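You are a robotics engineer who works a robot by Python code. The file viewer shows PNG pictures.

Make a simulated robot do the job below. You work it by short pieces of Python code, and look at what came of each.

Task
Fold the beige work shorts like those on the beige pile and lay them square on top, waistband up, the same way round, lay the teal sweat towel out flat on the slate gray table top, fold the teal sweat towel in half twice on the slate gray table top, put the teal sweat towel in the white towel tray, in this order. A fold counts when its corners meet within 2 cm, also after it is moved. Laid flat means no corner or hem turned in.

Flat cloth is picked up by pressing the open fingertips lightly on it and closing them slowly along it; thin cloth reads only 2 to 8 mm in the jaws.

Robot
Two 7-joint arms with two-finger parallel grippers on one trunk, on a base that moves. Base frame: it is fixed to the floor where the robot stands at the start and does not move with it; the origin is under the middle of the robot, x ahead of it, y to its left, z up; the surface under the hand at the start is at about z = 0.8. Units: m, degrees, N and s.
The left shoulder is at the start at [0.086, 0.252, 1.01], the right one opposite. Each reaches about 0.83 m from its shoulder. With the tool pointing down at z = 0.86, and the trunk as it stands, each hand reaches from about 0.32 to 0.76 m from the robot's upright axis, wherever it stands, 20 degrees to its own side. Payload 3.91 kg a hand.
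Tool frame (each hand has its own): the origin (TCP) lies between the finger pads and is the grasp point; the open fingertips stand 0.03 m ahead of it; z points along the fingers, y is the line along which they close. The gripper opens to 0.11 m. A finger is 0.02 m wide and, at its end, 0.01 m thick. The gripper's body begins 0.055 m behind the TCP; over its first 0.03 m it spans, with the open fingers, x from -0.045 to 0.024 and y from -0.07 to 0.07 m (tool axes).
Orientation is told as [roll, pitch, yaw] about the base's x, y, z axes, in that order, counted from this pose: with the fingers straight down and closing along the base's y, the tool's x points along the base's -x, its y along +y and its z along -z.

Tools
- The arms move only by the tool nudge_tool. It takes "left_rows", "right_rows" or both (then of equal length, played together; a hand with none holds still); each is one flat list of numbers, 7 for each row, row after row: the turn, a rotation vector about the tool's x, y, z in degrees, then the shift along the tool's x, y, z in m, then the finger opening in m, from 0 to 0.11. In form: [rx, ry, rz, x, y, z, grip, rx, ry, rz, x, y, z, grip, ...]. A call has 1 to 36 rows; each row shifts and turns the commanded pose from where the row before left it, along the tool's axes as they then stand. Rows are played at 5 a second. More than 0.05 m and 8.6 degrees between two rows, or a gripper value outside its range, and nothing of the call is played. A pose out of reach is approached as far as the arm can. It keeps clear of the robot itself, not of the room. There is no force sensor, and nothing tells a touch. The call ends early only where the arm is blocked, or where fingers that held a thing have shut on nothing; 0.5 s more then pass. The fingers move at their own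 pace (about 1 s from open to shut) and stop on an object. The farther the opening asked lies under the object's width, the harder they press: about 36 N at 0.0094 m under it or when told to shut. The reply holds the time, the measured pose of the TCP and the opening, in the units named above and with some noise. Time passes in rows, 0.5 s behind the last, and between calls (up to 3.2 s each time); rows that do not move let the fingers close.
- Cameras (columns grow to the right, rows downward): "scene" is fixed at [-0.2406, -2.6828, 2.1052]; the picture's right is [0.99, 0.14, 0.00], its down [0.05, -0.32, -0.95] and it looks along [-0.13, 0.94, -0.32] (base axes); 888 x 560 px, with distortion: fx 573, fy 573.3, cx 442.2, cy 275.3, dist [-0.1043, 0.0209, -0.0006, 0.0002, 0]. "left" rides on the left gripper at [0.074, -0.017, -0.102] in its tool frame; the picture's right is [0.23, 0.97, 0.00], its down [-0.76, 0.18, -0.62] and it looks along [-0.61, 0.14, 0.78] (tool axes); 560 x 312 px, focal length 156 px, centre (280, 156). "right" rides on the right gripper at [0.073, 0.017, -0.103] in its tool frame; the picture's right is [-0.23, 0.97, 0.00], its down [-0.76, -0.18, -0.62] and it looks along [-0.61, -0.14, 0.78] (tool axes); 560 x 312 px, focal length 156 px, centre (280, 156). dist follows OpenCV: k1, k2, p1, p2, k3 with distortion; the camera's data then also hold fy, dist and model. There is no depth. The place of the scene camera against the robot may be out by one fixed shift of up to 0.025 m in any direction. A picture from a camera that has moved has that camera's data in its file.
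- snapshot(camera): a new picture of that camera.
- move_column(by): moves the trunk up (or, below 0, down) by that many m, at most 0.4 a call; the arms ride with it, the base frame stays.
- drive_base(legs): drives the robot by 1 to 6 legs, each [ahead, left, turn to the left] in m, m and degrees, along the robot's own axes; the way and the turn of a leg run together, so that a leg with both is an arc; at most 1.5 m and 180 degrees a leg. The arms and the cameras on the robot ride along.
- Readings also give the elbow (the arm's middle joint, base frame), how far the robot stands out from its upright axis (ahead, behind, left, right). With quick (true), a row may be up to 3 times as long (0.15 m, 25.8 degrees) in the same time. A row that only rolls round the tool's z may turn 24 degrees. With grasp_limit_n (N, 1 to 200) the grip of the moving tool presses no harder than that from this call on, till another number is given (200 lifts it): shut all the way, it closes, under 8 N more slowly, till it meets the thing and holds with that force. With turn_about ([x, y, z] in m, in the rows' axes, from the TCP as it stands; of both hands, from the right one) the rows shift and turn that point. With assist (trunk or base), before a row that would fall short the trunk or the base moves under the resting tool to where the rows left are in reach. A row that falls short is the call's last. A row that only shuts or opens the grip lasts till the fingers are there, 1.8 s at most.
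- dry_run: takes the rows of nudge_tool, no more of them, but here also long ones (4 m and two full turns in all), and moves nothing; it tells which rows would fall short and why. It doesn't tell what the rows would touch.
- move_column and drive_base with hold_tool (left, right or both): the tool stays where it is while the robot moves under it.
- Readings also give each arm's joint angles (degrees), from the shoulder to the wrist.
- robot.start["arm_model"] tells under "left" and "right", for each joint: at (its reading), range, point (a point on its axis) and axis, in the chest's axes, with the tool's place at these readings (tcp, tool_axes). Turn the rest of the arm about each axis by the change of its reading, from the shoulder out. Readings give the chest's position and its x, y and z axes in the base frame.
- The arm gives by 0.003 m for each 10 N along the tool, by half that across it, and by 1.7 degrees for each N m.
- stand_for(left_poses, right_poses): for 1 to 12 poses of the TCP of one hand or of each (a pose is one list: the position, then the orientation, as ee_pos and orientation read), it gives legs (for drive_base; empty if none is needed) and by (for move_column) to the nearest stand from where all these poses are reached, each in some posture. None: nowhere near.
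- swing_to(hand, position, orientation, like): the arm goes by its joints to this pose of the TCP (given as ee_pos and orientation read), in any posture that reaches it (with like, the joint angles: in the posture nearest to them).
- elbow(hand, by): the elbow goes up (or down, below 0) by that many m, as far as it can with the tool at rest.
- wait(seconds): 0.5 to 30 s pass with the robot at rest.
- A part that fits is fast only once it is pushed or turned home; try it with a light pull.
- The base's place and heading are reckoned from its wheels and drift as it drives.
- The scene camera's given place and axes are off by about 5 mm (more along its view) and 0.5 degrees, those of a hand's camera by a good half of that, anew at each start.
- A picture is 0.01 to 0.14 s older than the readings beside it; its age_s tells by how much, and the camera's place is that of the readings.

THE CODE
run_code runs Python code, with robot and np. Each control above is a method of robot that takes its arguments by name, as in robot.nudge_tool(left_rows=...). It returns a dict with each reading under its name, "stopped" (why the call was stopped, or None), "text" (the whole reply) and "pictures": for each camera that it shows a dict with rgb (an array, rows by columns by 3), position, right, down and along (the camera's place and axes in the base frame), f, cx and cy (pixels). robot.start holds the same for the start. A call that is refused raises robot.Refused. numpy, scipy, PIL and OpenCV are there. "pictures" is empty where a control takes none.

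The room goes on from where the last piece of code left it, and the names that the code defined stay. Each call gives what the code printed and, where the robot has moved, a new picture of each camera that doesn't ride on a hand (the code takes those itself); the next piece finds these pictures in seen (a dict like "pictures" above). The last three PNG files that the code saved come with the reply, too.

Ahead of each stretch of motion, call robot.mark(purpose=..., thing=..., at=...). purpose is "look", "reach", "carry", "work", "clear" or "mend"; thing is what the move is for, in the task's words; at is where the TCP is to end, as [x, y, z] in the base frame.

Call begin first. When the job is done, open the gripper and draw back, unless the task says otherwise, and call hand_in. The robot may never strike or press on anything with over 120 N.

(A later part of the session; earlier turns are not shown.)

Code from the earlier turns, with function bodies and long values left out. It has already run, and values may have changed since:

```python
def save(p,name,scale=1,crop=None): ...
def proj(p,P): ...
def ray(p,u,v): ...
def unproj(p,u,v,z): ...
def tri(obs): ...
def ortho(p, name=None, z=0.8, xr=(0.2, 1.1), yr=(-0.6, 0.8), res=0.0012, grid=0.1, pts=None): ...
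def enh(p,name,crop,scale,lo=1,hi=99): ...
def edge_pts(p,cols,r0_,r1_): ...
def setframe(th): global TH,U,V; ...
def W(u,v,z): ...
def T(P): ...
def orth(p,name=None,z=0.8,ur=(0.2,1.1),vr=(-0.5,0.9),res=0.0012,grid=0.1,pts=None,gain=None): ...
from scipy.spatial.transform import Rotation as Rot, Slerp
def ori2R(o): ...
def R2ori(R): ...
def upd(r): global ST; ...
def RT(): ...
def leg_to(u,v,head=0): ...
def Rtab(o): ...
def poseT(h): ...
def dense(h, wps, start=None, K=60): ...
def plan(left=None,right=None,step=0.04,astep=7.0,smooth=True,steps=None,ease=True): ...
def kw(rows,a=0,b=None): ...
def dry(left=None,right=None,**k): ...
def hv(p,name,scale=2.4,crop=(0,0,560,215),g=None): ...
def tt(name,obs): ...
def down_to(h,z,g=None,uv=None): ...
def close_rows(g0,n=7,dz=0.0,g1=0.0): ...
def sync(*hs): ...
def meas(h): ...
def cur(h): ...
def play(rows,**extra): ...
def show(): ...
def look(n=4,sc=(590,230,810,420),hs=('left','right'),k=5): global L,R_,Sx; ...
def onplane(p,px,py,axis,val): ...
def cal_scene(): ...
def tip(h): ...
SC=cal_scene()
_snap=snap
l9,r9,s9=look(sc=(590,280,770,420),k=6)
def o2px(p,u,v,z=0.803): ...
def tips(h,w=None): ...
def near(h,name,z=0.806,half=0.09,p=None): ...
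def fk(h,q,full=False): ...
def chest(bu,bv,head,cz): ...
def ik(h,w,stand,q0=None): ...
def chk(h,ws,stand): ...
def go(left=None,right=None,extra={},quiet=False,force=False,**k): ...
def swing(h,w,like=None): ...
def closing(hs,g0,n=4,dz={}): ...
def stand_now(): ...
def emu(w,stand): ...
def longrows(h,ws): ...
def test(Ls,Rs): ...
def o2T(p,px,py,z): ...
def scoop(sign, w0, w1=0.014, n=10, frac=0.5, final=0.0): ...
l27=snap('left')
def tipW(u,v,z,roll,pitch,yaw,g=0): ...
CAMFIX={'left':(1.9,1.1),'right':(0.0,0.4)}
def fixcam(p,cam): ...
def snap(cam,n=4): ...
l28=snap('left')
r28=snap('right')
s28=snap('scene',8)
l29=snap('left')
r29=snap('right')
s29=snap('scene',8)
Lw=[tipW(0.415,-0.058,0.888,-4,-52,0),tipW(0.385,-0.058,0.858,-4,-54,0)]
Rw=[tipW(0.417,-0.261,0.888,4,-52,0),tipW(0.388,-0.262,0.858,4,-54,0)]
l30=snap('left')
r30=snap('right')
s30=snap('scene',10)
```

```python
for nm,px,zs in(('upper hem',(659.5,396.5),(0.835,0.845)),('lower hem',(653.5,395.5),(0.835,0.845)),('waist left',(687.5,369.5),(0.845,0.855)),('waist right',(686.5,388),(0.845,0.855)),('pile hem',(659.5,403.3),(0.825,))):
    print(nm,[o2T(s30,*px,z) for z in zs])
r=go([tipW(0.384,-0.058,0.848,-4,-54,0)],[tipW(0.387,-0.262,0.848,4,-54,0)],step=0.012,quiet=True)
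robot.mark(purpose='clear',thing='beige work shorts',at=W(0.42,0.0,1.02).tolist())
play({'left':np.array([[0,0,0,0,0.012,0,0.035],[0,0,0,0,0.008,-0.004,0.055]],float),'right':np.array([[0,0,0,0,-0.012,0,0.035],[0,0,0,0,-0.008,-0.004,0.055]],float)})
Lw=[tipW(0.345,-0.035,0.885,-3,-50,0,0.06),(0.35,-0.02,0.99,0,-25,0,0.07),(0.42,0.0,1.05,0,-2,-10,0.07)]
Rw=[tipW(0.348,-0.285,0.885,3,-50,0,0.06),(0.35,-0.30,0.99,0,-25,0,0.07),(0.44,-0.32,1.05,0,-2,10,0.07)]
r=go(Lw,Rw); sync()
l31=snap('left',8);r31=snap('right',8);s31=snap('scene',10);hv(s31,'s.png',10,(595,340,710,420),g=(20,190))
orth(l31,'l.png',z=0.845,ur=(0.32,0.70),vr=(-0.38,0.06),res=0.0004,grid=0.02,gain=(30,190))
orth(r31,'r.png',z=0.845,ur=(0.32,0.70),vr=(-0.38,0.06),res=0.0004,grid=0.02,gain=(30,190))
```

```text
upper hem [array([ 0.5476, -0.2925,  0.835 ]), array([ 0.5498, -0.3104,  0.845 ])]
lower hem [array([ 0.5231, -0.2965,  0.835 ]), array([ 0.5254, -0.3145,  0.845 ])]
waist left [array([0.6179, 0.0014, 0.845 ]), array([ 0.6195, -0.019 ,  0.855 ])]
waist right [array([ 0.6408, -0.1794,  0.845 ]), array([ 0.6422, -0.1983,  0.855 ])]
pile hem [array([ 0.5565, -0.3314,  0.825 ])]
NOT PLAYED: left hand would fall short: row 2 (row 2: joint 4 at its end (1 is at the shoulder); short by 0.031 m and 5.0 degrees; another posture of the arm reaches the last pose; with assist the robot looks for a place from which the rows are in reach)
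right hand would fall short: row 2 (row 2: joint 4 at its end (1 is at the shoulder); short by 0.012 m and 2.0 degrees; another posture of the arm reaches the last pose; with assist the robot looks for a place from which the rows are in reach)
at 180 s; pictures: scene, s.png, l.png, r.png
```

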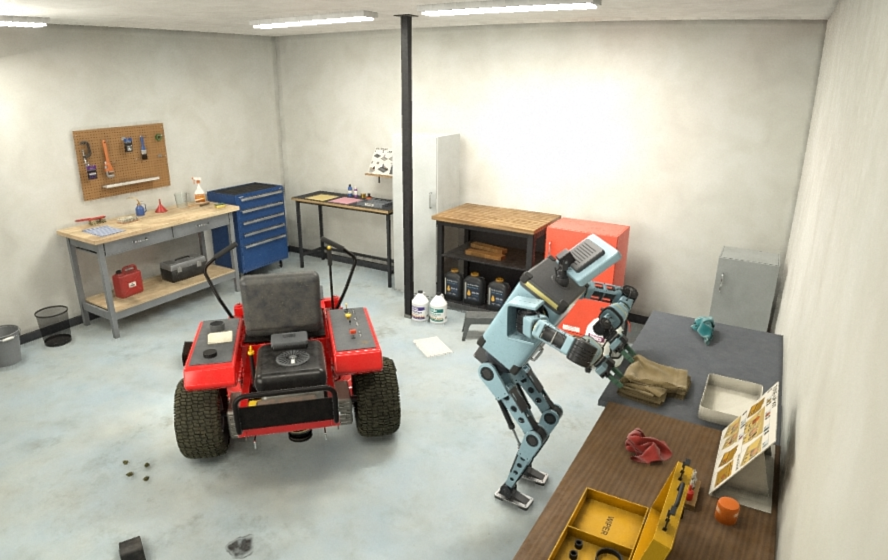

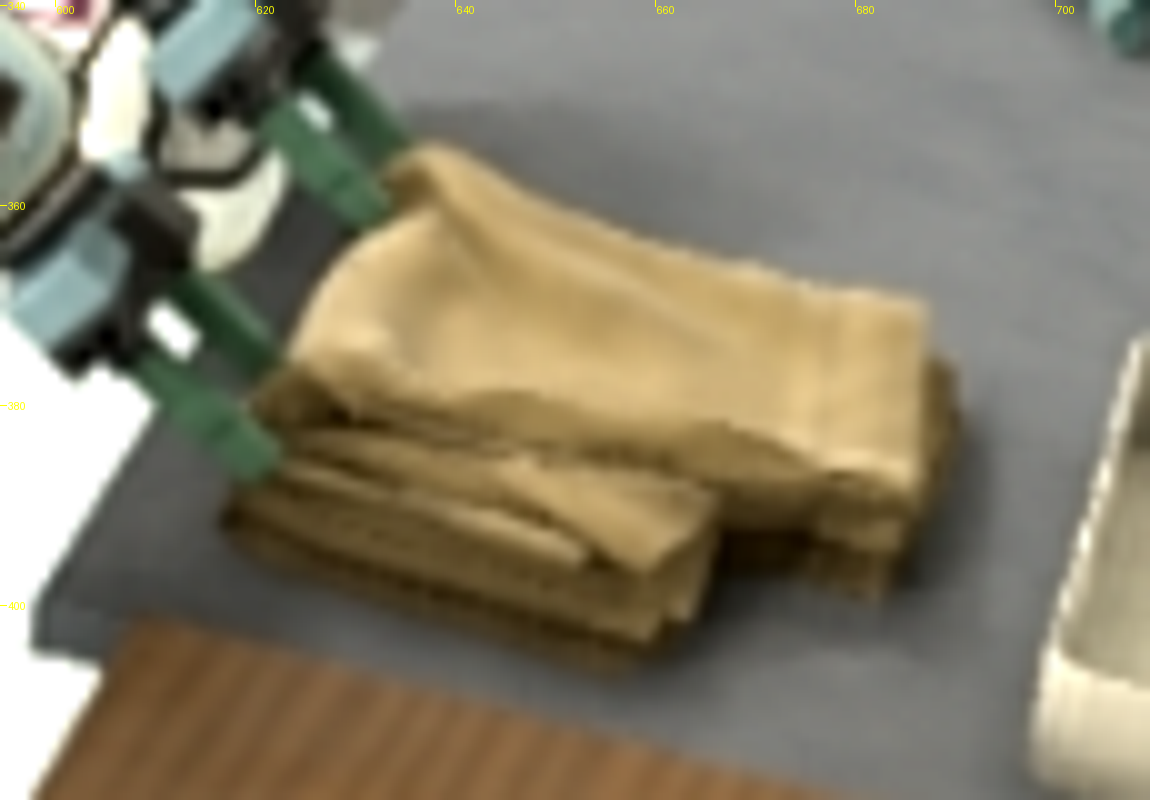

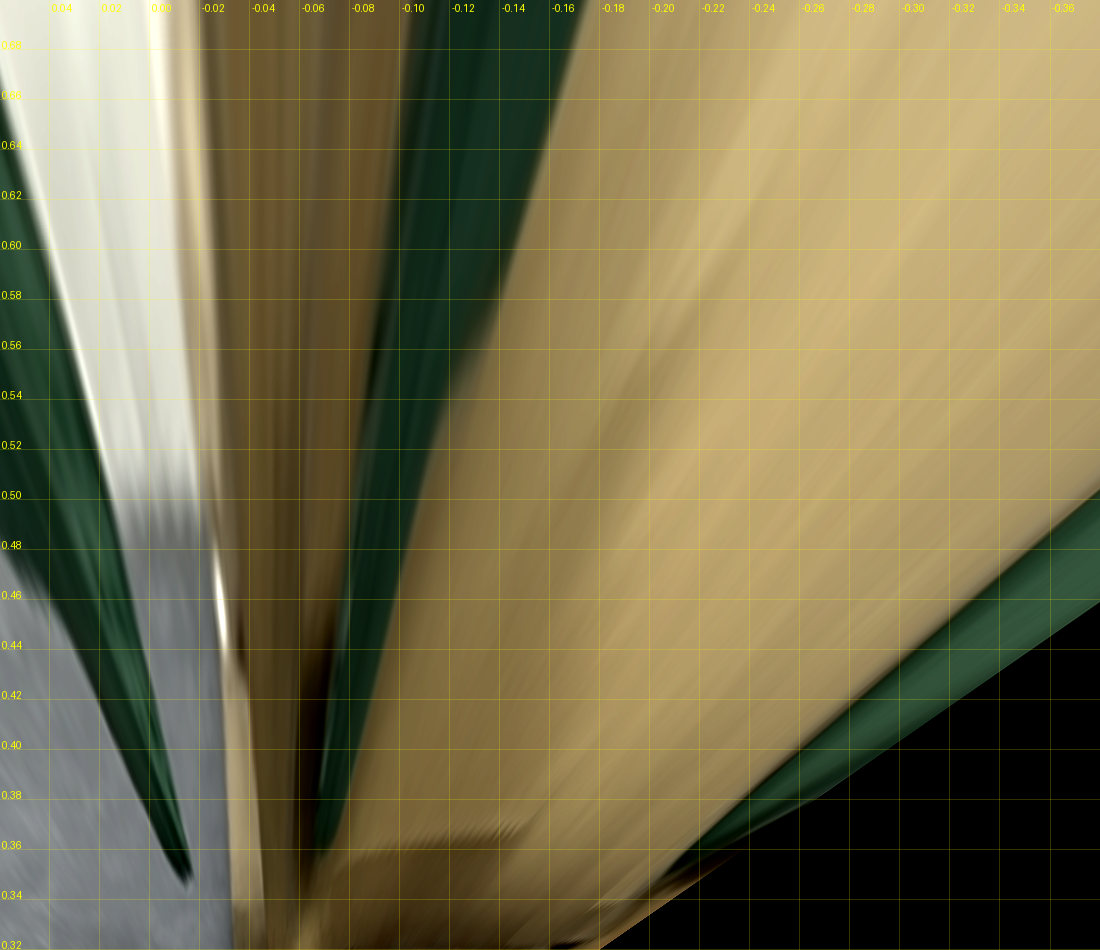

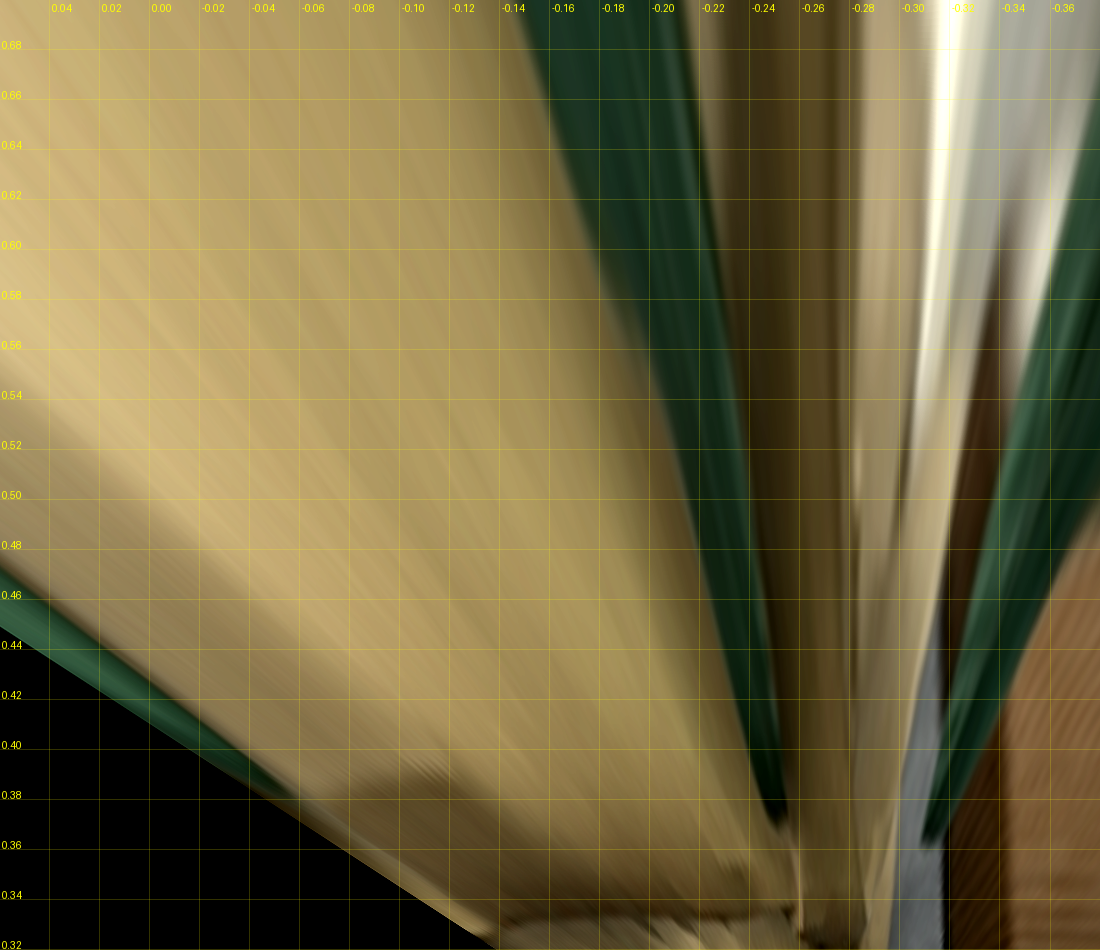

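```python
Lw=[tipW(0.362,-0.038,0.872,-3,-41,0,0.06),tipW(0.36,-0.03,0.935,0,-22,0,0.065),(0.42,0.0,1.05,0,-2,-10,0.07)]
Rw=[tipW(0.365,-0.284,0.872,3,-41,0,0.06),tipW(0.363,-0.29,0.935,0,-22,0,0.065),(0.44,-0.32,1.05,0,-2,10,0.07)]
r=go(Lw,Rw,step=0.03); sync()
def pilelook(z=0.845):
    l=snap('left',8);r=snap('right',8);s=snap('scene',10);hv(s,'s.png',10,(595,340,710,420),g=(20,190))
    orth(l,'l.png',z=z,ur=(0.32,0.70),vr=(-0.38,0.06),res=0.0004,grid=0.02,gain=(30,190))
    orth(r,'r.png',z=z,ur=(0.32,0.70),vr=(-0.38,0.06),res=0.0004,grid=0.02,gain=(30,190))
    return l,r,s
l31,r31,s31=pilelook()
```

```text
left [ 4.2050e-01 -9.0000e-04  1.0508e+00] [ -0.1  -2.  -10. ] lag mm [ 0.5 -0.9  0.8] w 0.0696 q [128.9, 35.7, -79.0, 97.9, 98.5, -103.8, 54.2]
right [ 0.4392 -0.3206  1.0501] [ 0.2 -1.9 10.2] lag mm [-0.8 -0.6  0.1] w 0.0696 q [139.3, 32.0, -94.5, 91.9, -74.4, 94.1, -130.7]
base [-0.092 -0.167] -0.4 t 182.1 stopped None chest [-0.042 -0.166  1.113] [-0.368, 0.146]
at 182 s; pictures: scene, s.png, l.png, r.png
```

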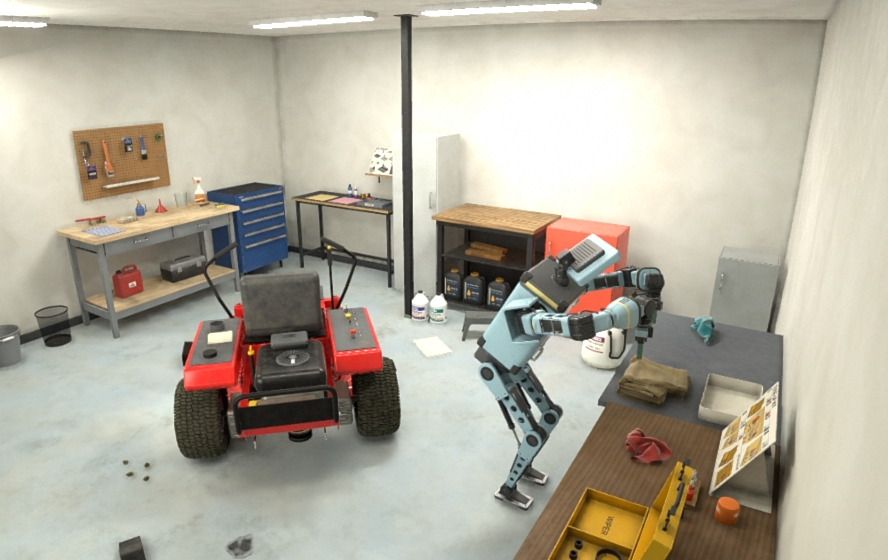

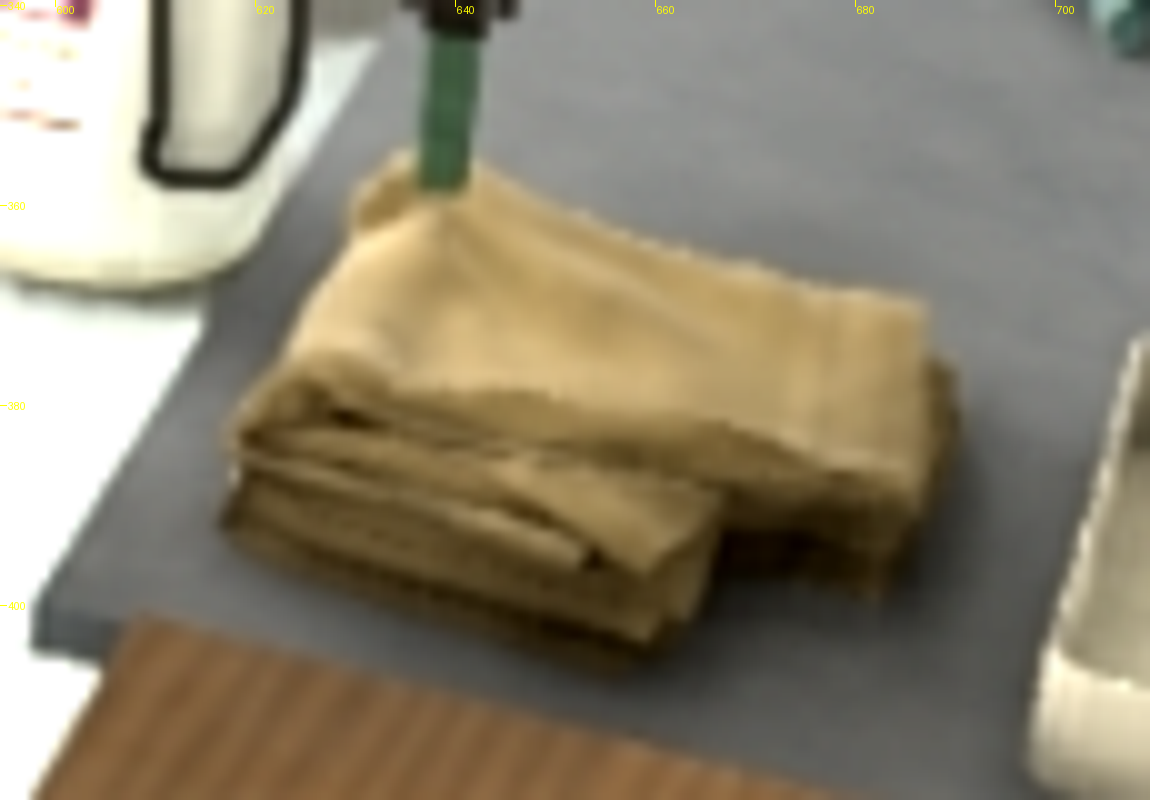

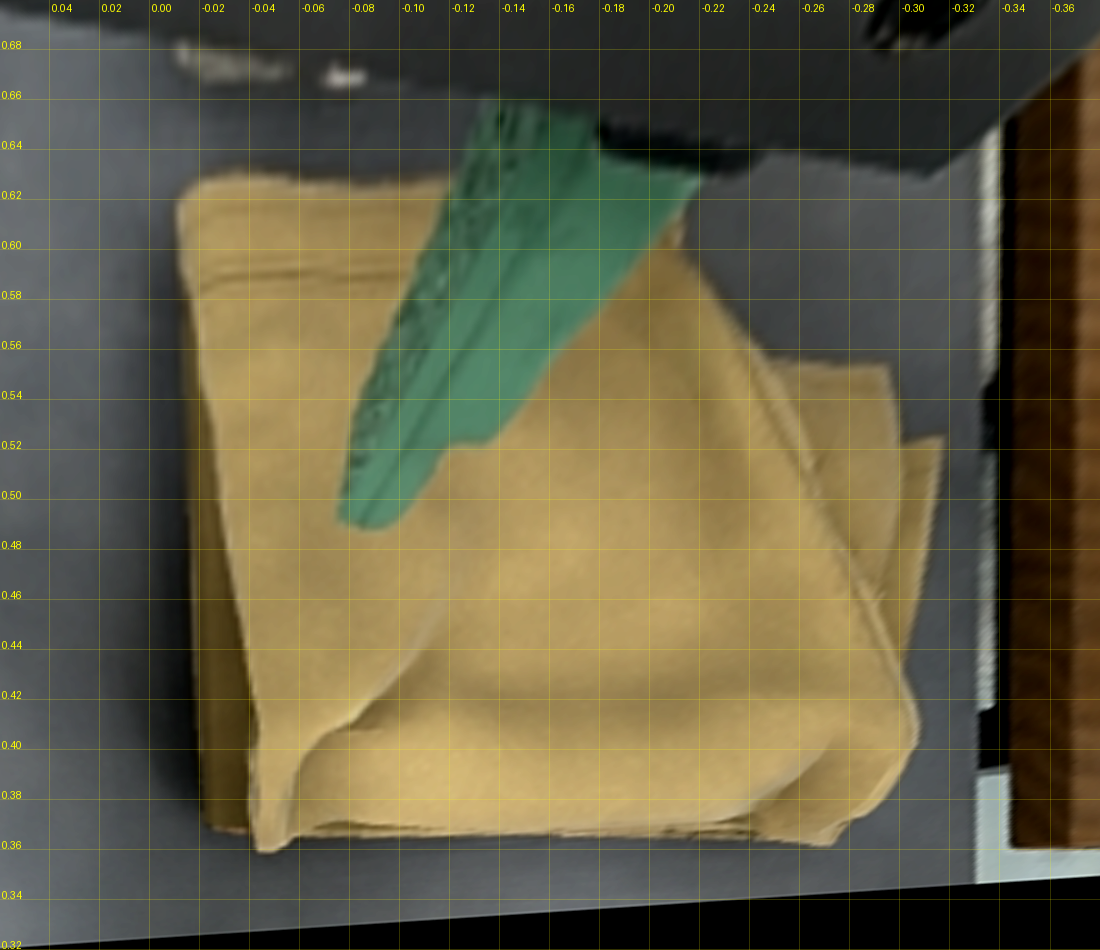

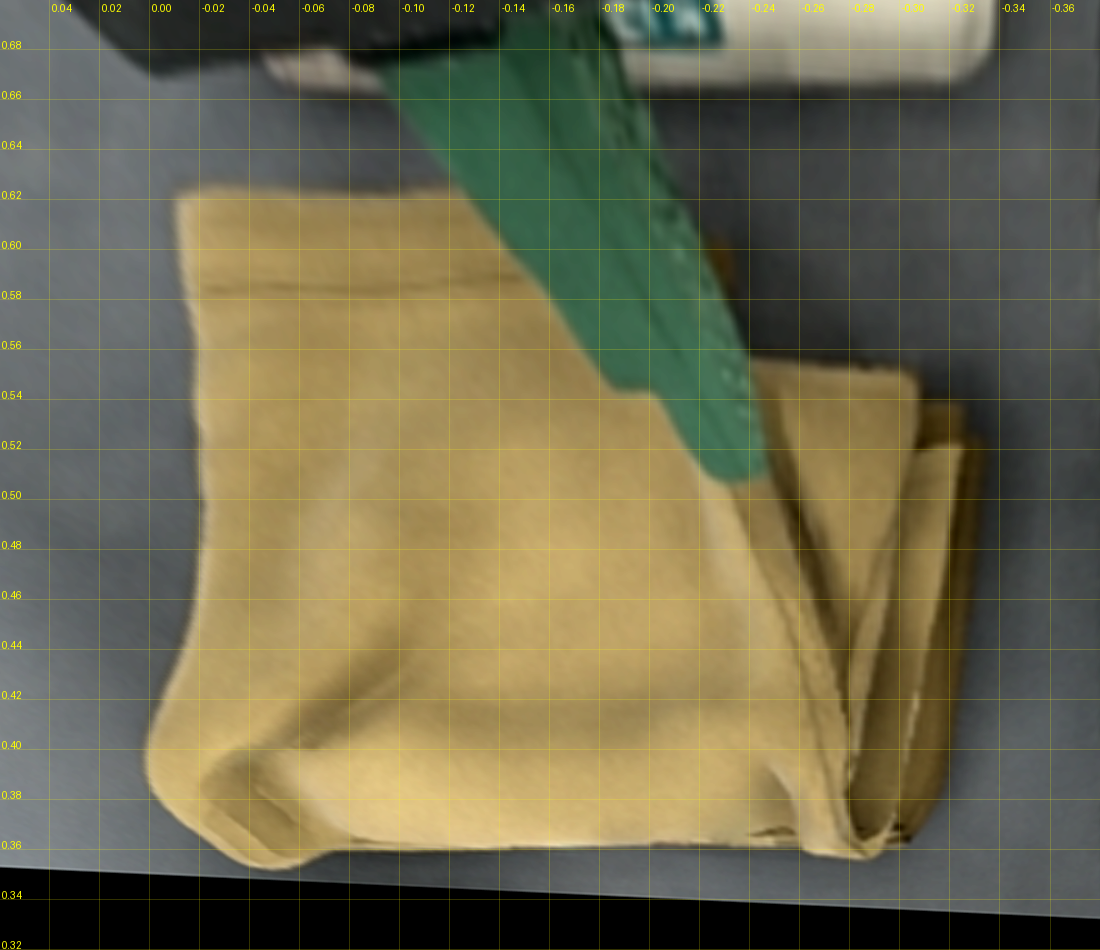

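```python
np.set_printoptions(suppress=True)
def t2(name,a,b,za=0.845):
    return tt(name,[(a[0],*o2px(a[0],a[1],a[2],za)),(b[0],*o2px(b[0],b[1],b[2],za))])
t2('upper hem',(l31,0.553,-0.295),(r31,0.550,-0.306));t2('lower hem',(l31,0.525,-0.317),(r31,0.522,-0.325));t2('waist left',(l31,0.622,-0.012),(r31,0.621,-0.011))
robot.mark(purpose='look',thing='beige work shorts',at=W(0.54,0.06,0.885).tolist())
Lw=[(0.50,0.07,0.96,0,-15,-45,0.11),(0.54,0.065,0.885,0,-28,-80,0.11)]
Rw=[(0.50,-0.325,1.0,0,-4,5,0.07),(0.55,-0.33,0.95,0,-5,5,0.07)]
r=go(Lw,Rw)
if r:
    l32=snap('left',8);r32=snap('right',8)
    hv(l32,'l.png',4,(120,20,450,190),g=(10,170)); hv(r32,'r.png',4,(200,0,530,180),g=(20,190))
```

```text
upper hem [ 0.5592 -0.3054  0.8333] [0.0016, 0.0016]
lower hem [ 0.5283 -0.3251  0.8364] [0.0016, 0.0016]
waist left [ 0.6204 -0.012   0.8462] [0.0003, 0.0003]
left [0.5397 0.0663 0.8838] [ -0.2 -28.1 -80. ] lag mm [-0.3  1.3 -1.2] w 0.1095 q [105.3, 40.7, -74.2, 71.5, 100.0, -75.1, -53.1]
right [ 0.5507 -0.33    0.9506] [-0.3 -5.3  4.6] lag mm [ 0.7 -0.   0.6] w 0.0696 q [128.5, 22.5, -99.7, 66.9, -83.5, 83.6, -141.2]
base [-0.092 -0.167] -0.4 t 184.8 stopped None chest [-0.042 -0.165  1.113] [-0.368, 0.146]
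at 185 s; pictures: scene, l.png, r.png
```

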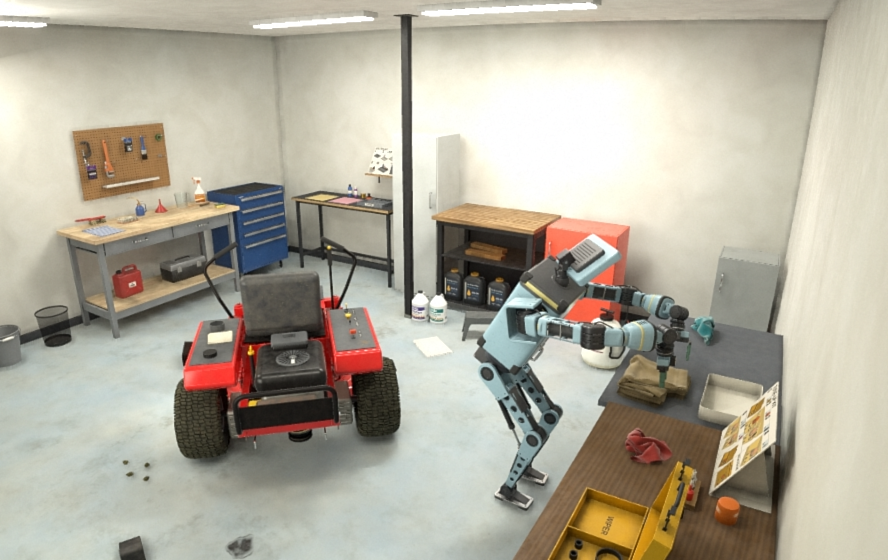

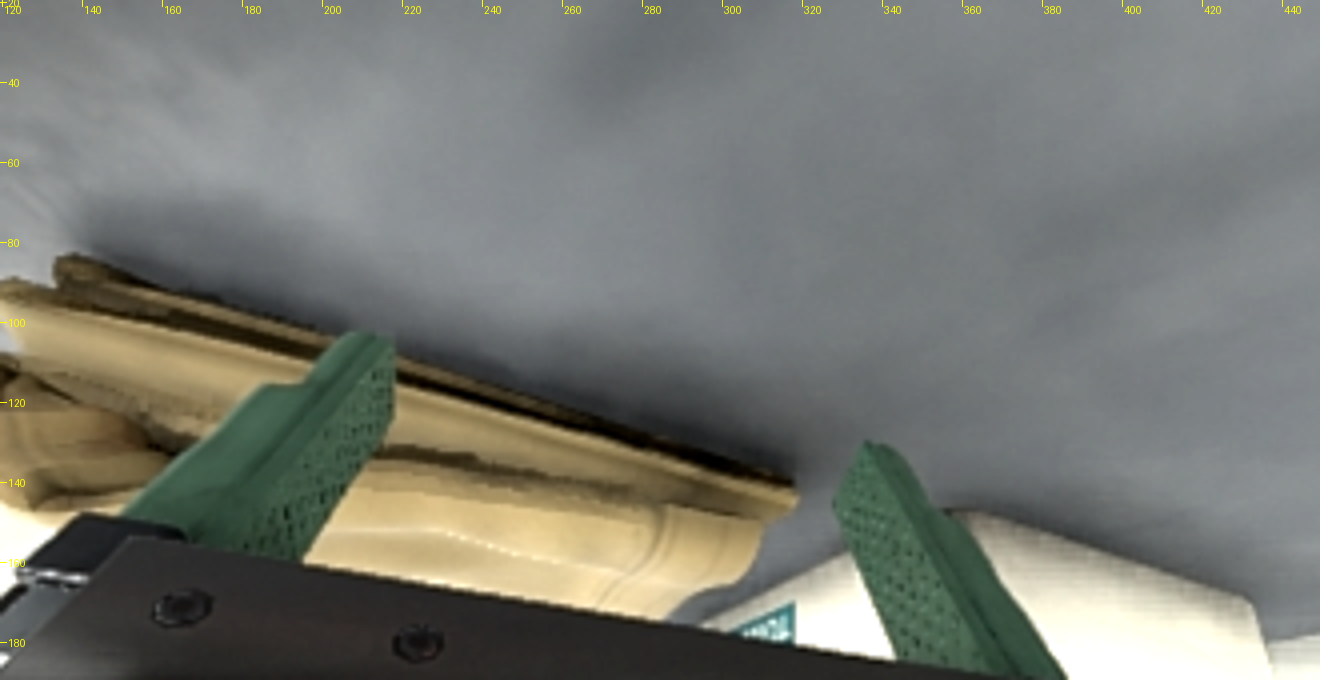

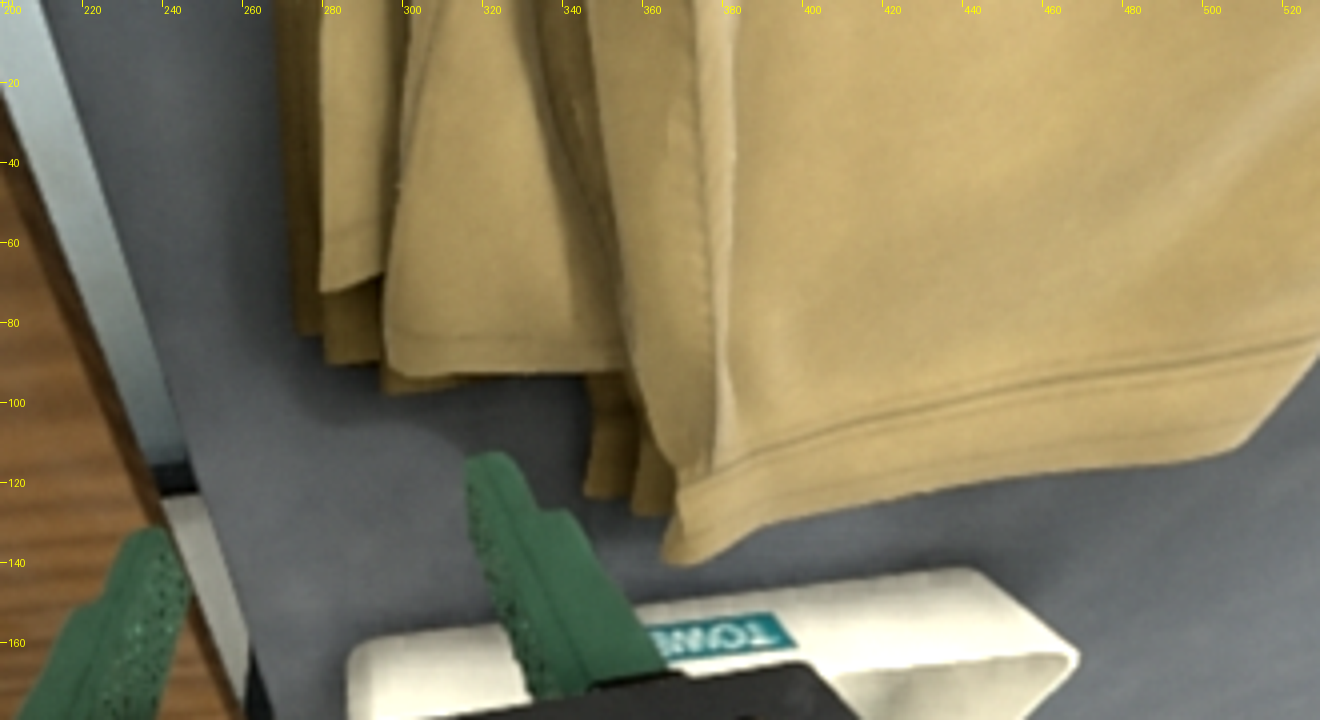

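```python
tt('lower',[(r32,279.5,72.5),(r31,*o2px(r31,0.522,-0.325,0.845)),(l31,*o2px(l31,0.525,-0.317,0.845))])
tt('upper',[(r32,297,92),(r31,*o2px(r31,0.550,-0.306,0.845)),(l31,*o2px(l31,0.553,-0.295,0.845))])
tt('pile leg2',[(r32,281,90),(r31,*o2px(r31,0.538,-0.325,0.845))])
tt('pile low',[(r32,274,83),(r31,*o2px(r31,0.524,-0.333,0.845))])
tt('waist R',[(r32,372,140),(s31,686.5,387.5)])
for z in(0.835,0.845): print(z,[o2T(r32,*q,z)[:2] for q in((296,67),(299,40),(303,0),(280,40),(279,0))])
robot.mark(purpose='mend',thing='beige work shorts',at=W(0.533,-0.331,0.857).tolist())
# left finger centre = TCP + (w/2+0.005) along +v
Lw=[(0.51,0.07,0.95,0,-15,-55,0.11),(0.46,0.03,1.02,0,-5,-25,0.11)]
Rw=[(0.515,-0.336,0.90,0,-1,-5,0.03),(0.505,-0.335,0.873,0,0,-7,0.03)]
r=go(Lw,Rw,step=0.03)
r33=near('right','r.png',0.835,0.06); hv(r33,'l.png',4,(180,20,460,190),g=(20,190))
```

```text
lower [ 0.5269 -0.3246  0.8373] [0.0018, 0.0009, 0.0025]
upper [ 0.5566 -0.3048  0.8344] [0.0032, 0.0008, 0.0033]
pile leg2 [ 0.553  -0.3259  0.8193] [0.0004, 0.0004]
pile low [ 0.5489 -0.3356  0.7987] [0.0003, 0.0003]
waist R [ 0.6406 -0.1929  0.853 ] [0.0015, 0.0015]
0.835 [array([ 0.5226, -0.3041]), array([ 0.4967, -0.2989]), array([ 0.4663, -0.2933]), array([ 0.4937, -0.3195]), array([ 0.463, -0.316])]
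0.845 [array([ 0.52  , -0.3049]), array([ 0.4953, -0.2999]), array([ 0.4663, -0.2946]), array([ 0.4924, -0.3195]), array([ 0.4632, -0.3162])]
left [0.46   0.0309 1.0198] [  0.4  -4.9 -24.8] lag mm [-0.   0.9 -0.2] w 0.1095 q [126.0, 38.7, -81.5, 93.6, 93.1, -98.3, 31.1]
right [ 0.5052 -0.3352  0.8731] [-0.3 -0.5 -6.9] lag mm [ 0.2 -0.2  0.1] w 0.0297 q [122.6, 26.7, -102.6, 77.0, -85.3, 79.8, -123.9]
base [-0.092 -0.167] -0.4 t 187.3 stopped None chest [-0.042 -0.165  1.114] [-0.368, 0.146]
at 187 s; pictures: scene, r.png, l.png
```

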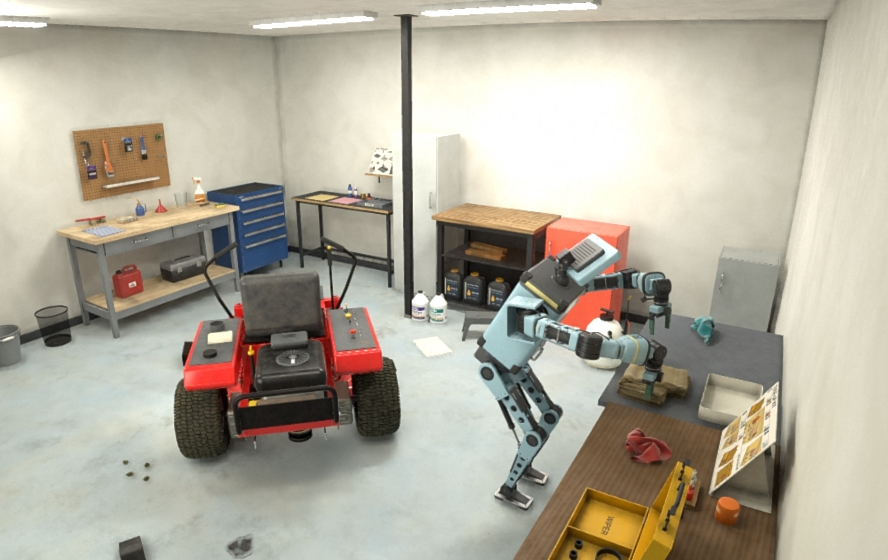

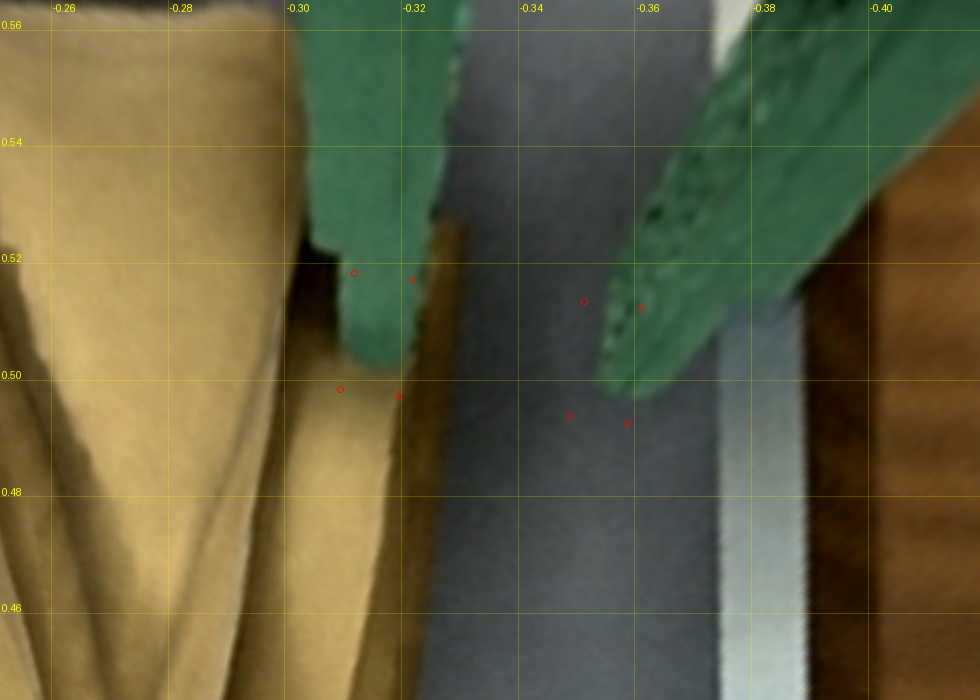

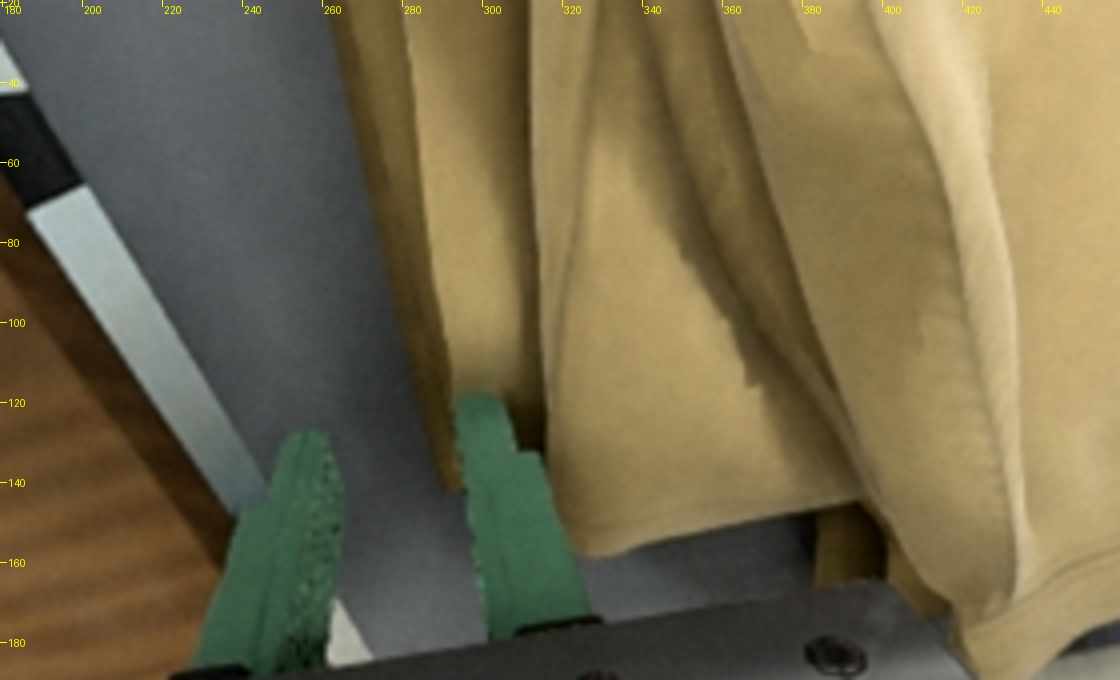

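```python
print('pile top corner',o2T(r32,295,98,0.825),'pile waist R',o2T(r32,357.5,128,0.825),o2T(r32,346,124,0.812))
r=go(None,[(0.503,-0.3315,0.855,0,0,-7,0.03)],step=0.01)
r34=snap('right'); hv(r34,'l.png',4,(180,20,460,190),g=(20,190))
```

```text
pile top corner [ 0.5652 -0.3077  0.825 ] pile waist R [ 0.6329 -0.2073  0.825 ] [ 0.6308 -0.2224  0.812 ]
left [0.459  0.0302 1.0198] [  0.4  -4.9 -24.9] lag mm [-1.   0.2 -0.2] w 0.1095 q [125.9, 38.7, -81.5, 93.6, 93.1, -98.2, 31.0]
right [ 0.5051 -0.3343  0.8656] [ 0.1 -1.  -7.1] lag mm [ 2.1 -2.8 10.6] w 0.0287 q [121.6, 26.7, -102.5, 77.0, -86.2, 78.6, -123.5]
base [-0.092 -0.167] -0.4 t 188.0 stopped None chest [-0.044 -0.166  1.115] [-0.368, 0.146]
at 188 s; pictures: scene, l.png
```

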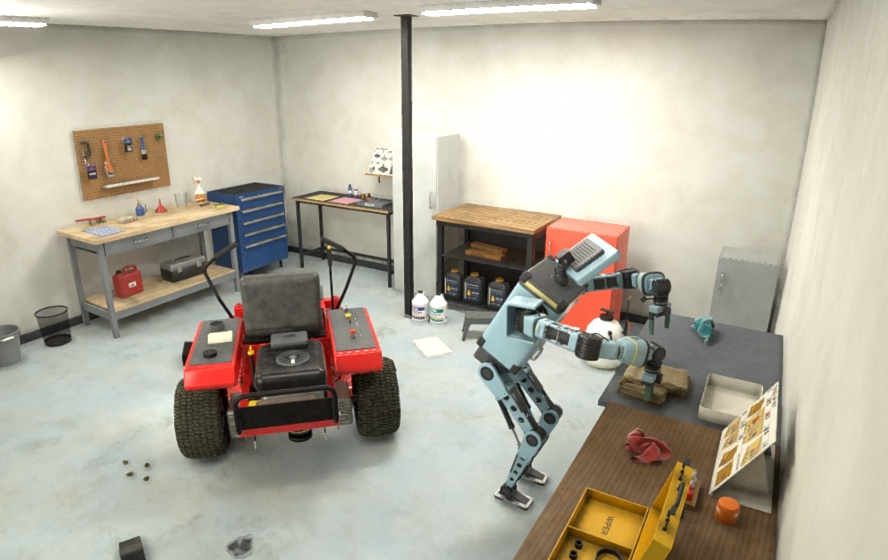

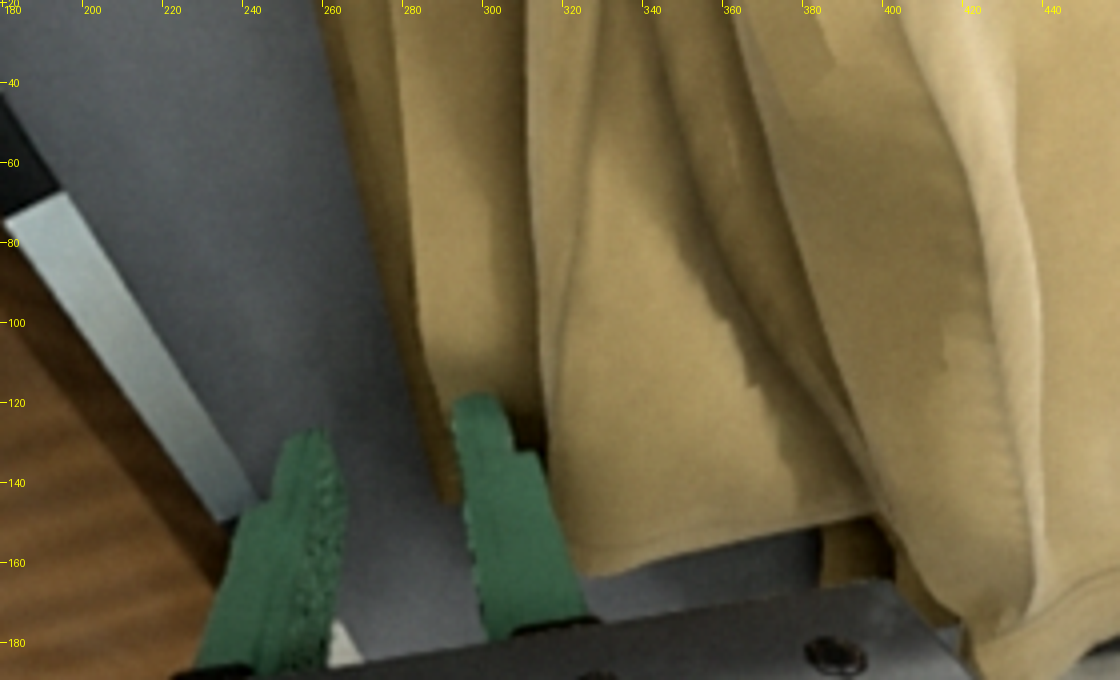

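```python
r=go(None,[(0.505,-0.3325,0.8635,0,0,-7,0.03)],step=0.01)
r=go(None,[(0.535,-0.331,0.8635,0,0,-7,0.03)],step=0.007)
r34=snap('right'); hv(r34,'l.png',4,(180,20,460,190),g=(20,190)); s34=snap('scene',8);hv(s34,'s.png',10,(595,340,710,420),g=(20,190))
```

```text
left [0.46   0.0311 1.0194] [  0.4  -4.9 -24.8] lag mm [ 0.   1.1 -0.6] w 0.1095 q [126.0, 38.7, -81.5, 93.6, 93.1, -98.3, 31.0]
right [ 0.5059 -0.3332  0.866 ] [ 0.  -0.6 -7. ] lag mm [ 0.9 -0.7  2.5] w 0.029 q [121.7, 26.6, -102.4, 76.7, -85.8, 79.0, -123.8]
base [-0.092 -0.167] -0.4 t 188.6 stopped None chest [-0.043 -0.165  1.114] [-0.368, 0.146]
left [0.4597 0.031  1.0198] [  0.4  -4.9 -24.8] lag mm [-0.3  1.  -0.2] w 0.1095 q [126.0, 38.7, -81.5, 93.6, 93.1, -98.3, 31.0]
right [ 0.5345 -0.331   0.866 ] [-0.  -0.3 -6.8] lag mm [-0.5  0.   2.5] w 0.0294 q [120.5, 22.0, -101.5, 66.2, -84.8, 80.1, -129.9]
base [-0.092 -0.167] -0.4 t 189.8 stopped None chest [-0.043 -0.165  1.114] [-0.368, 0.146]
at 190 s; pictures: scene, l.png, s.png
```

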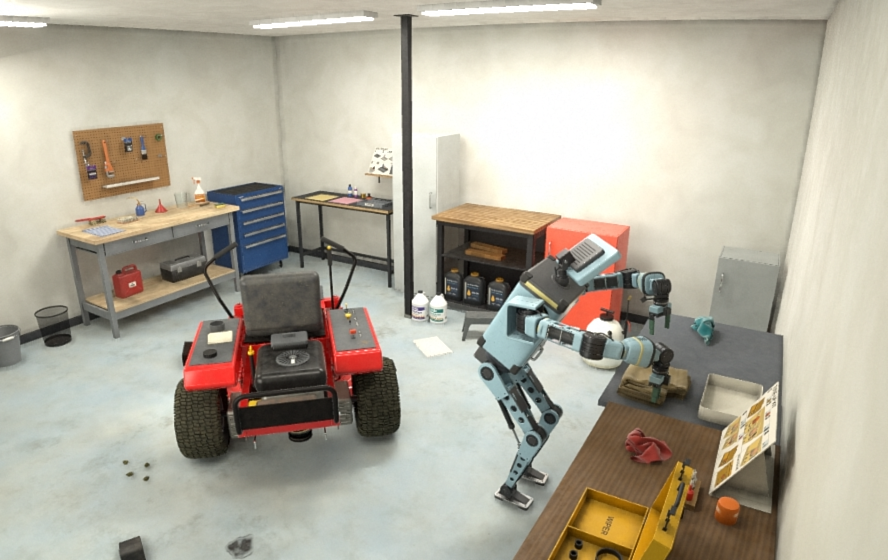

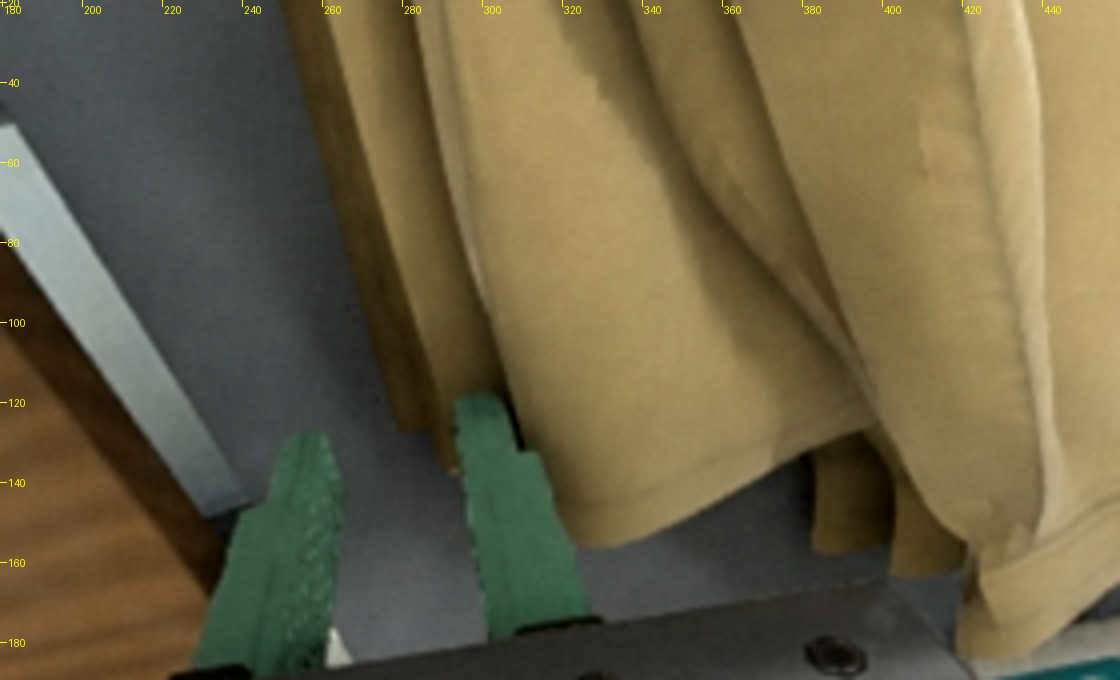

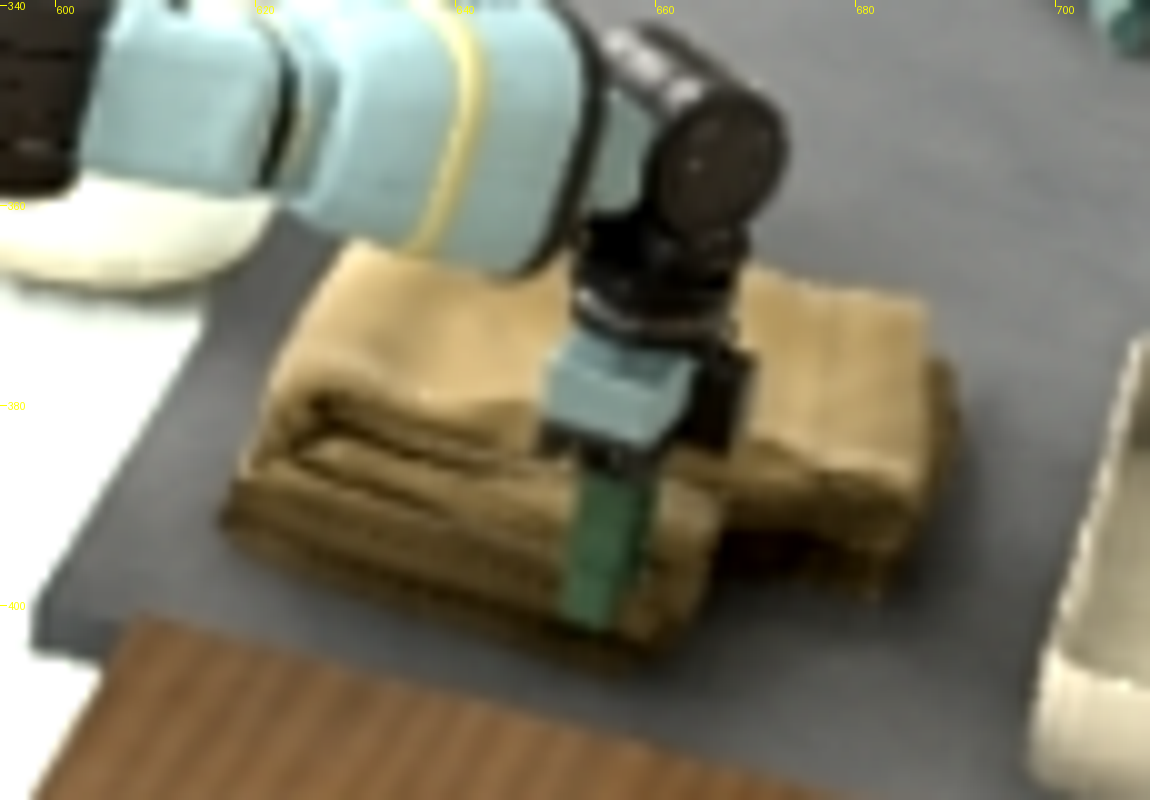

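```python
robot.mark(purpose='clear',thing='beige work shorts',at=W(0.54,-0.345,0.95).tolist())
r=go(None,[(0.535,-0.334,0.885,0,0,-7,0.03),(0.54,-0.345,0.95,0,-3,0,0.07)],step=0.025); sync('right')
r35=snap('right',8);l35=snap('left',8);s35=snap('scene',10)
hv(r35,'r.png',5,(230,10,480,160),g=(20,190)); hv(s35,'s.png',10,(595,340,710,420),g=(20,190))
orth(l35,'l.png',z=0.845,ur=(0.32,0.70),vr=(-0.38,0.06),res=0.0004,grid=0.02,gain=(30,190))
```

```text
left [0.4603 0.0309 1.0195] [  0.4  -4.9 -24.8] lag mm [ 0.3  0.9 -0.5] w 0.1095 q [126.0, 38.7, -81.4, 93.6, 93.1, -98.3, 31.0]
right [ 0.5408 -0.345   0.9507] [-0.4 -3.2 -0.3] lag mm [ 0.8 -0.   0.7] w 0.0696 q [128.7, 24.5, -100.1, 68.7, -82.3, 85.3, -136.7]
base [-0.092 -0.167] -0.4 t 191.1 stopped None chest [-0.042 -0.165  1.114] [-0.368, 0.146]
at 191 s; pictures: scene, r.png, s.png, l.png
```

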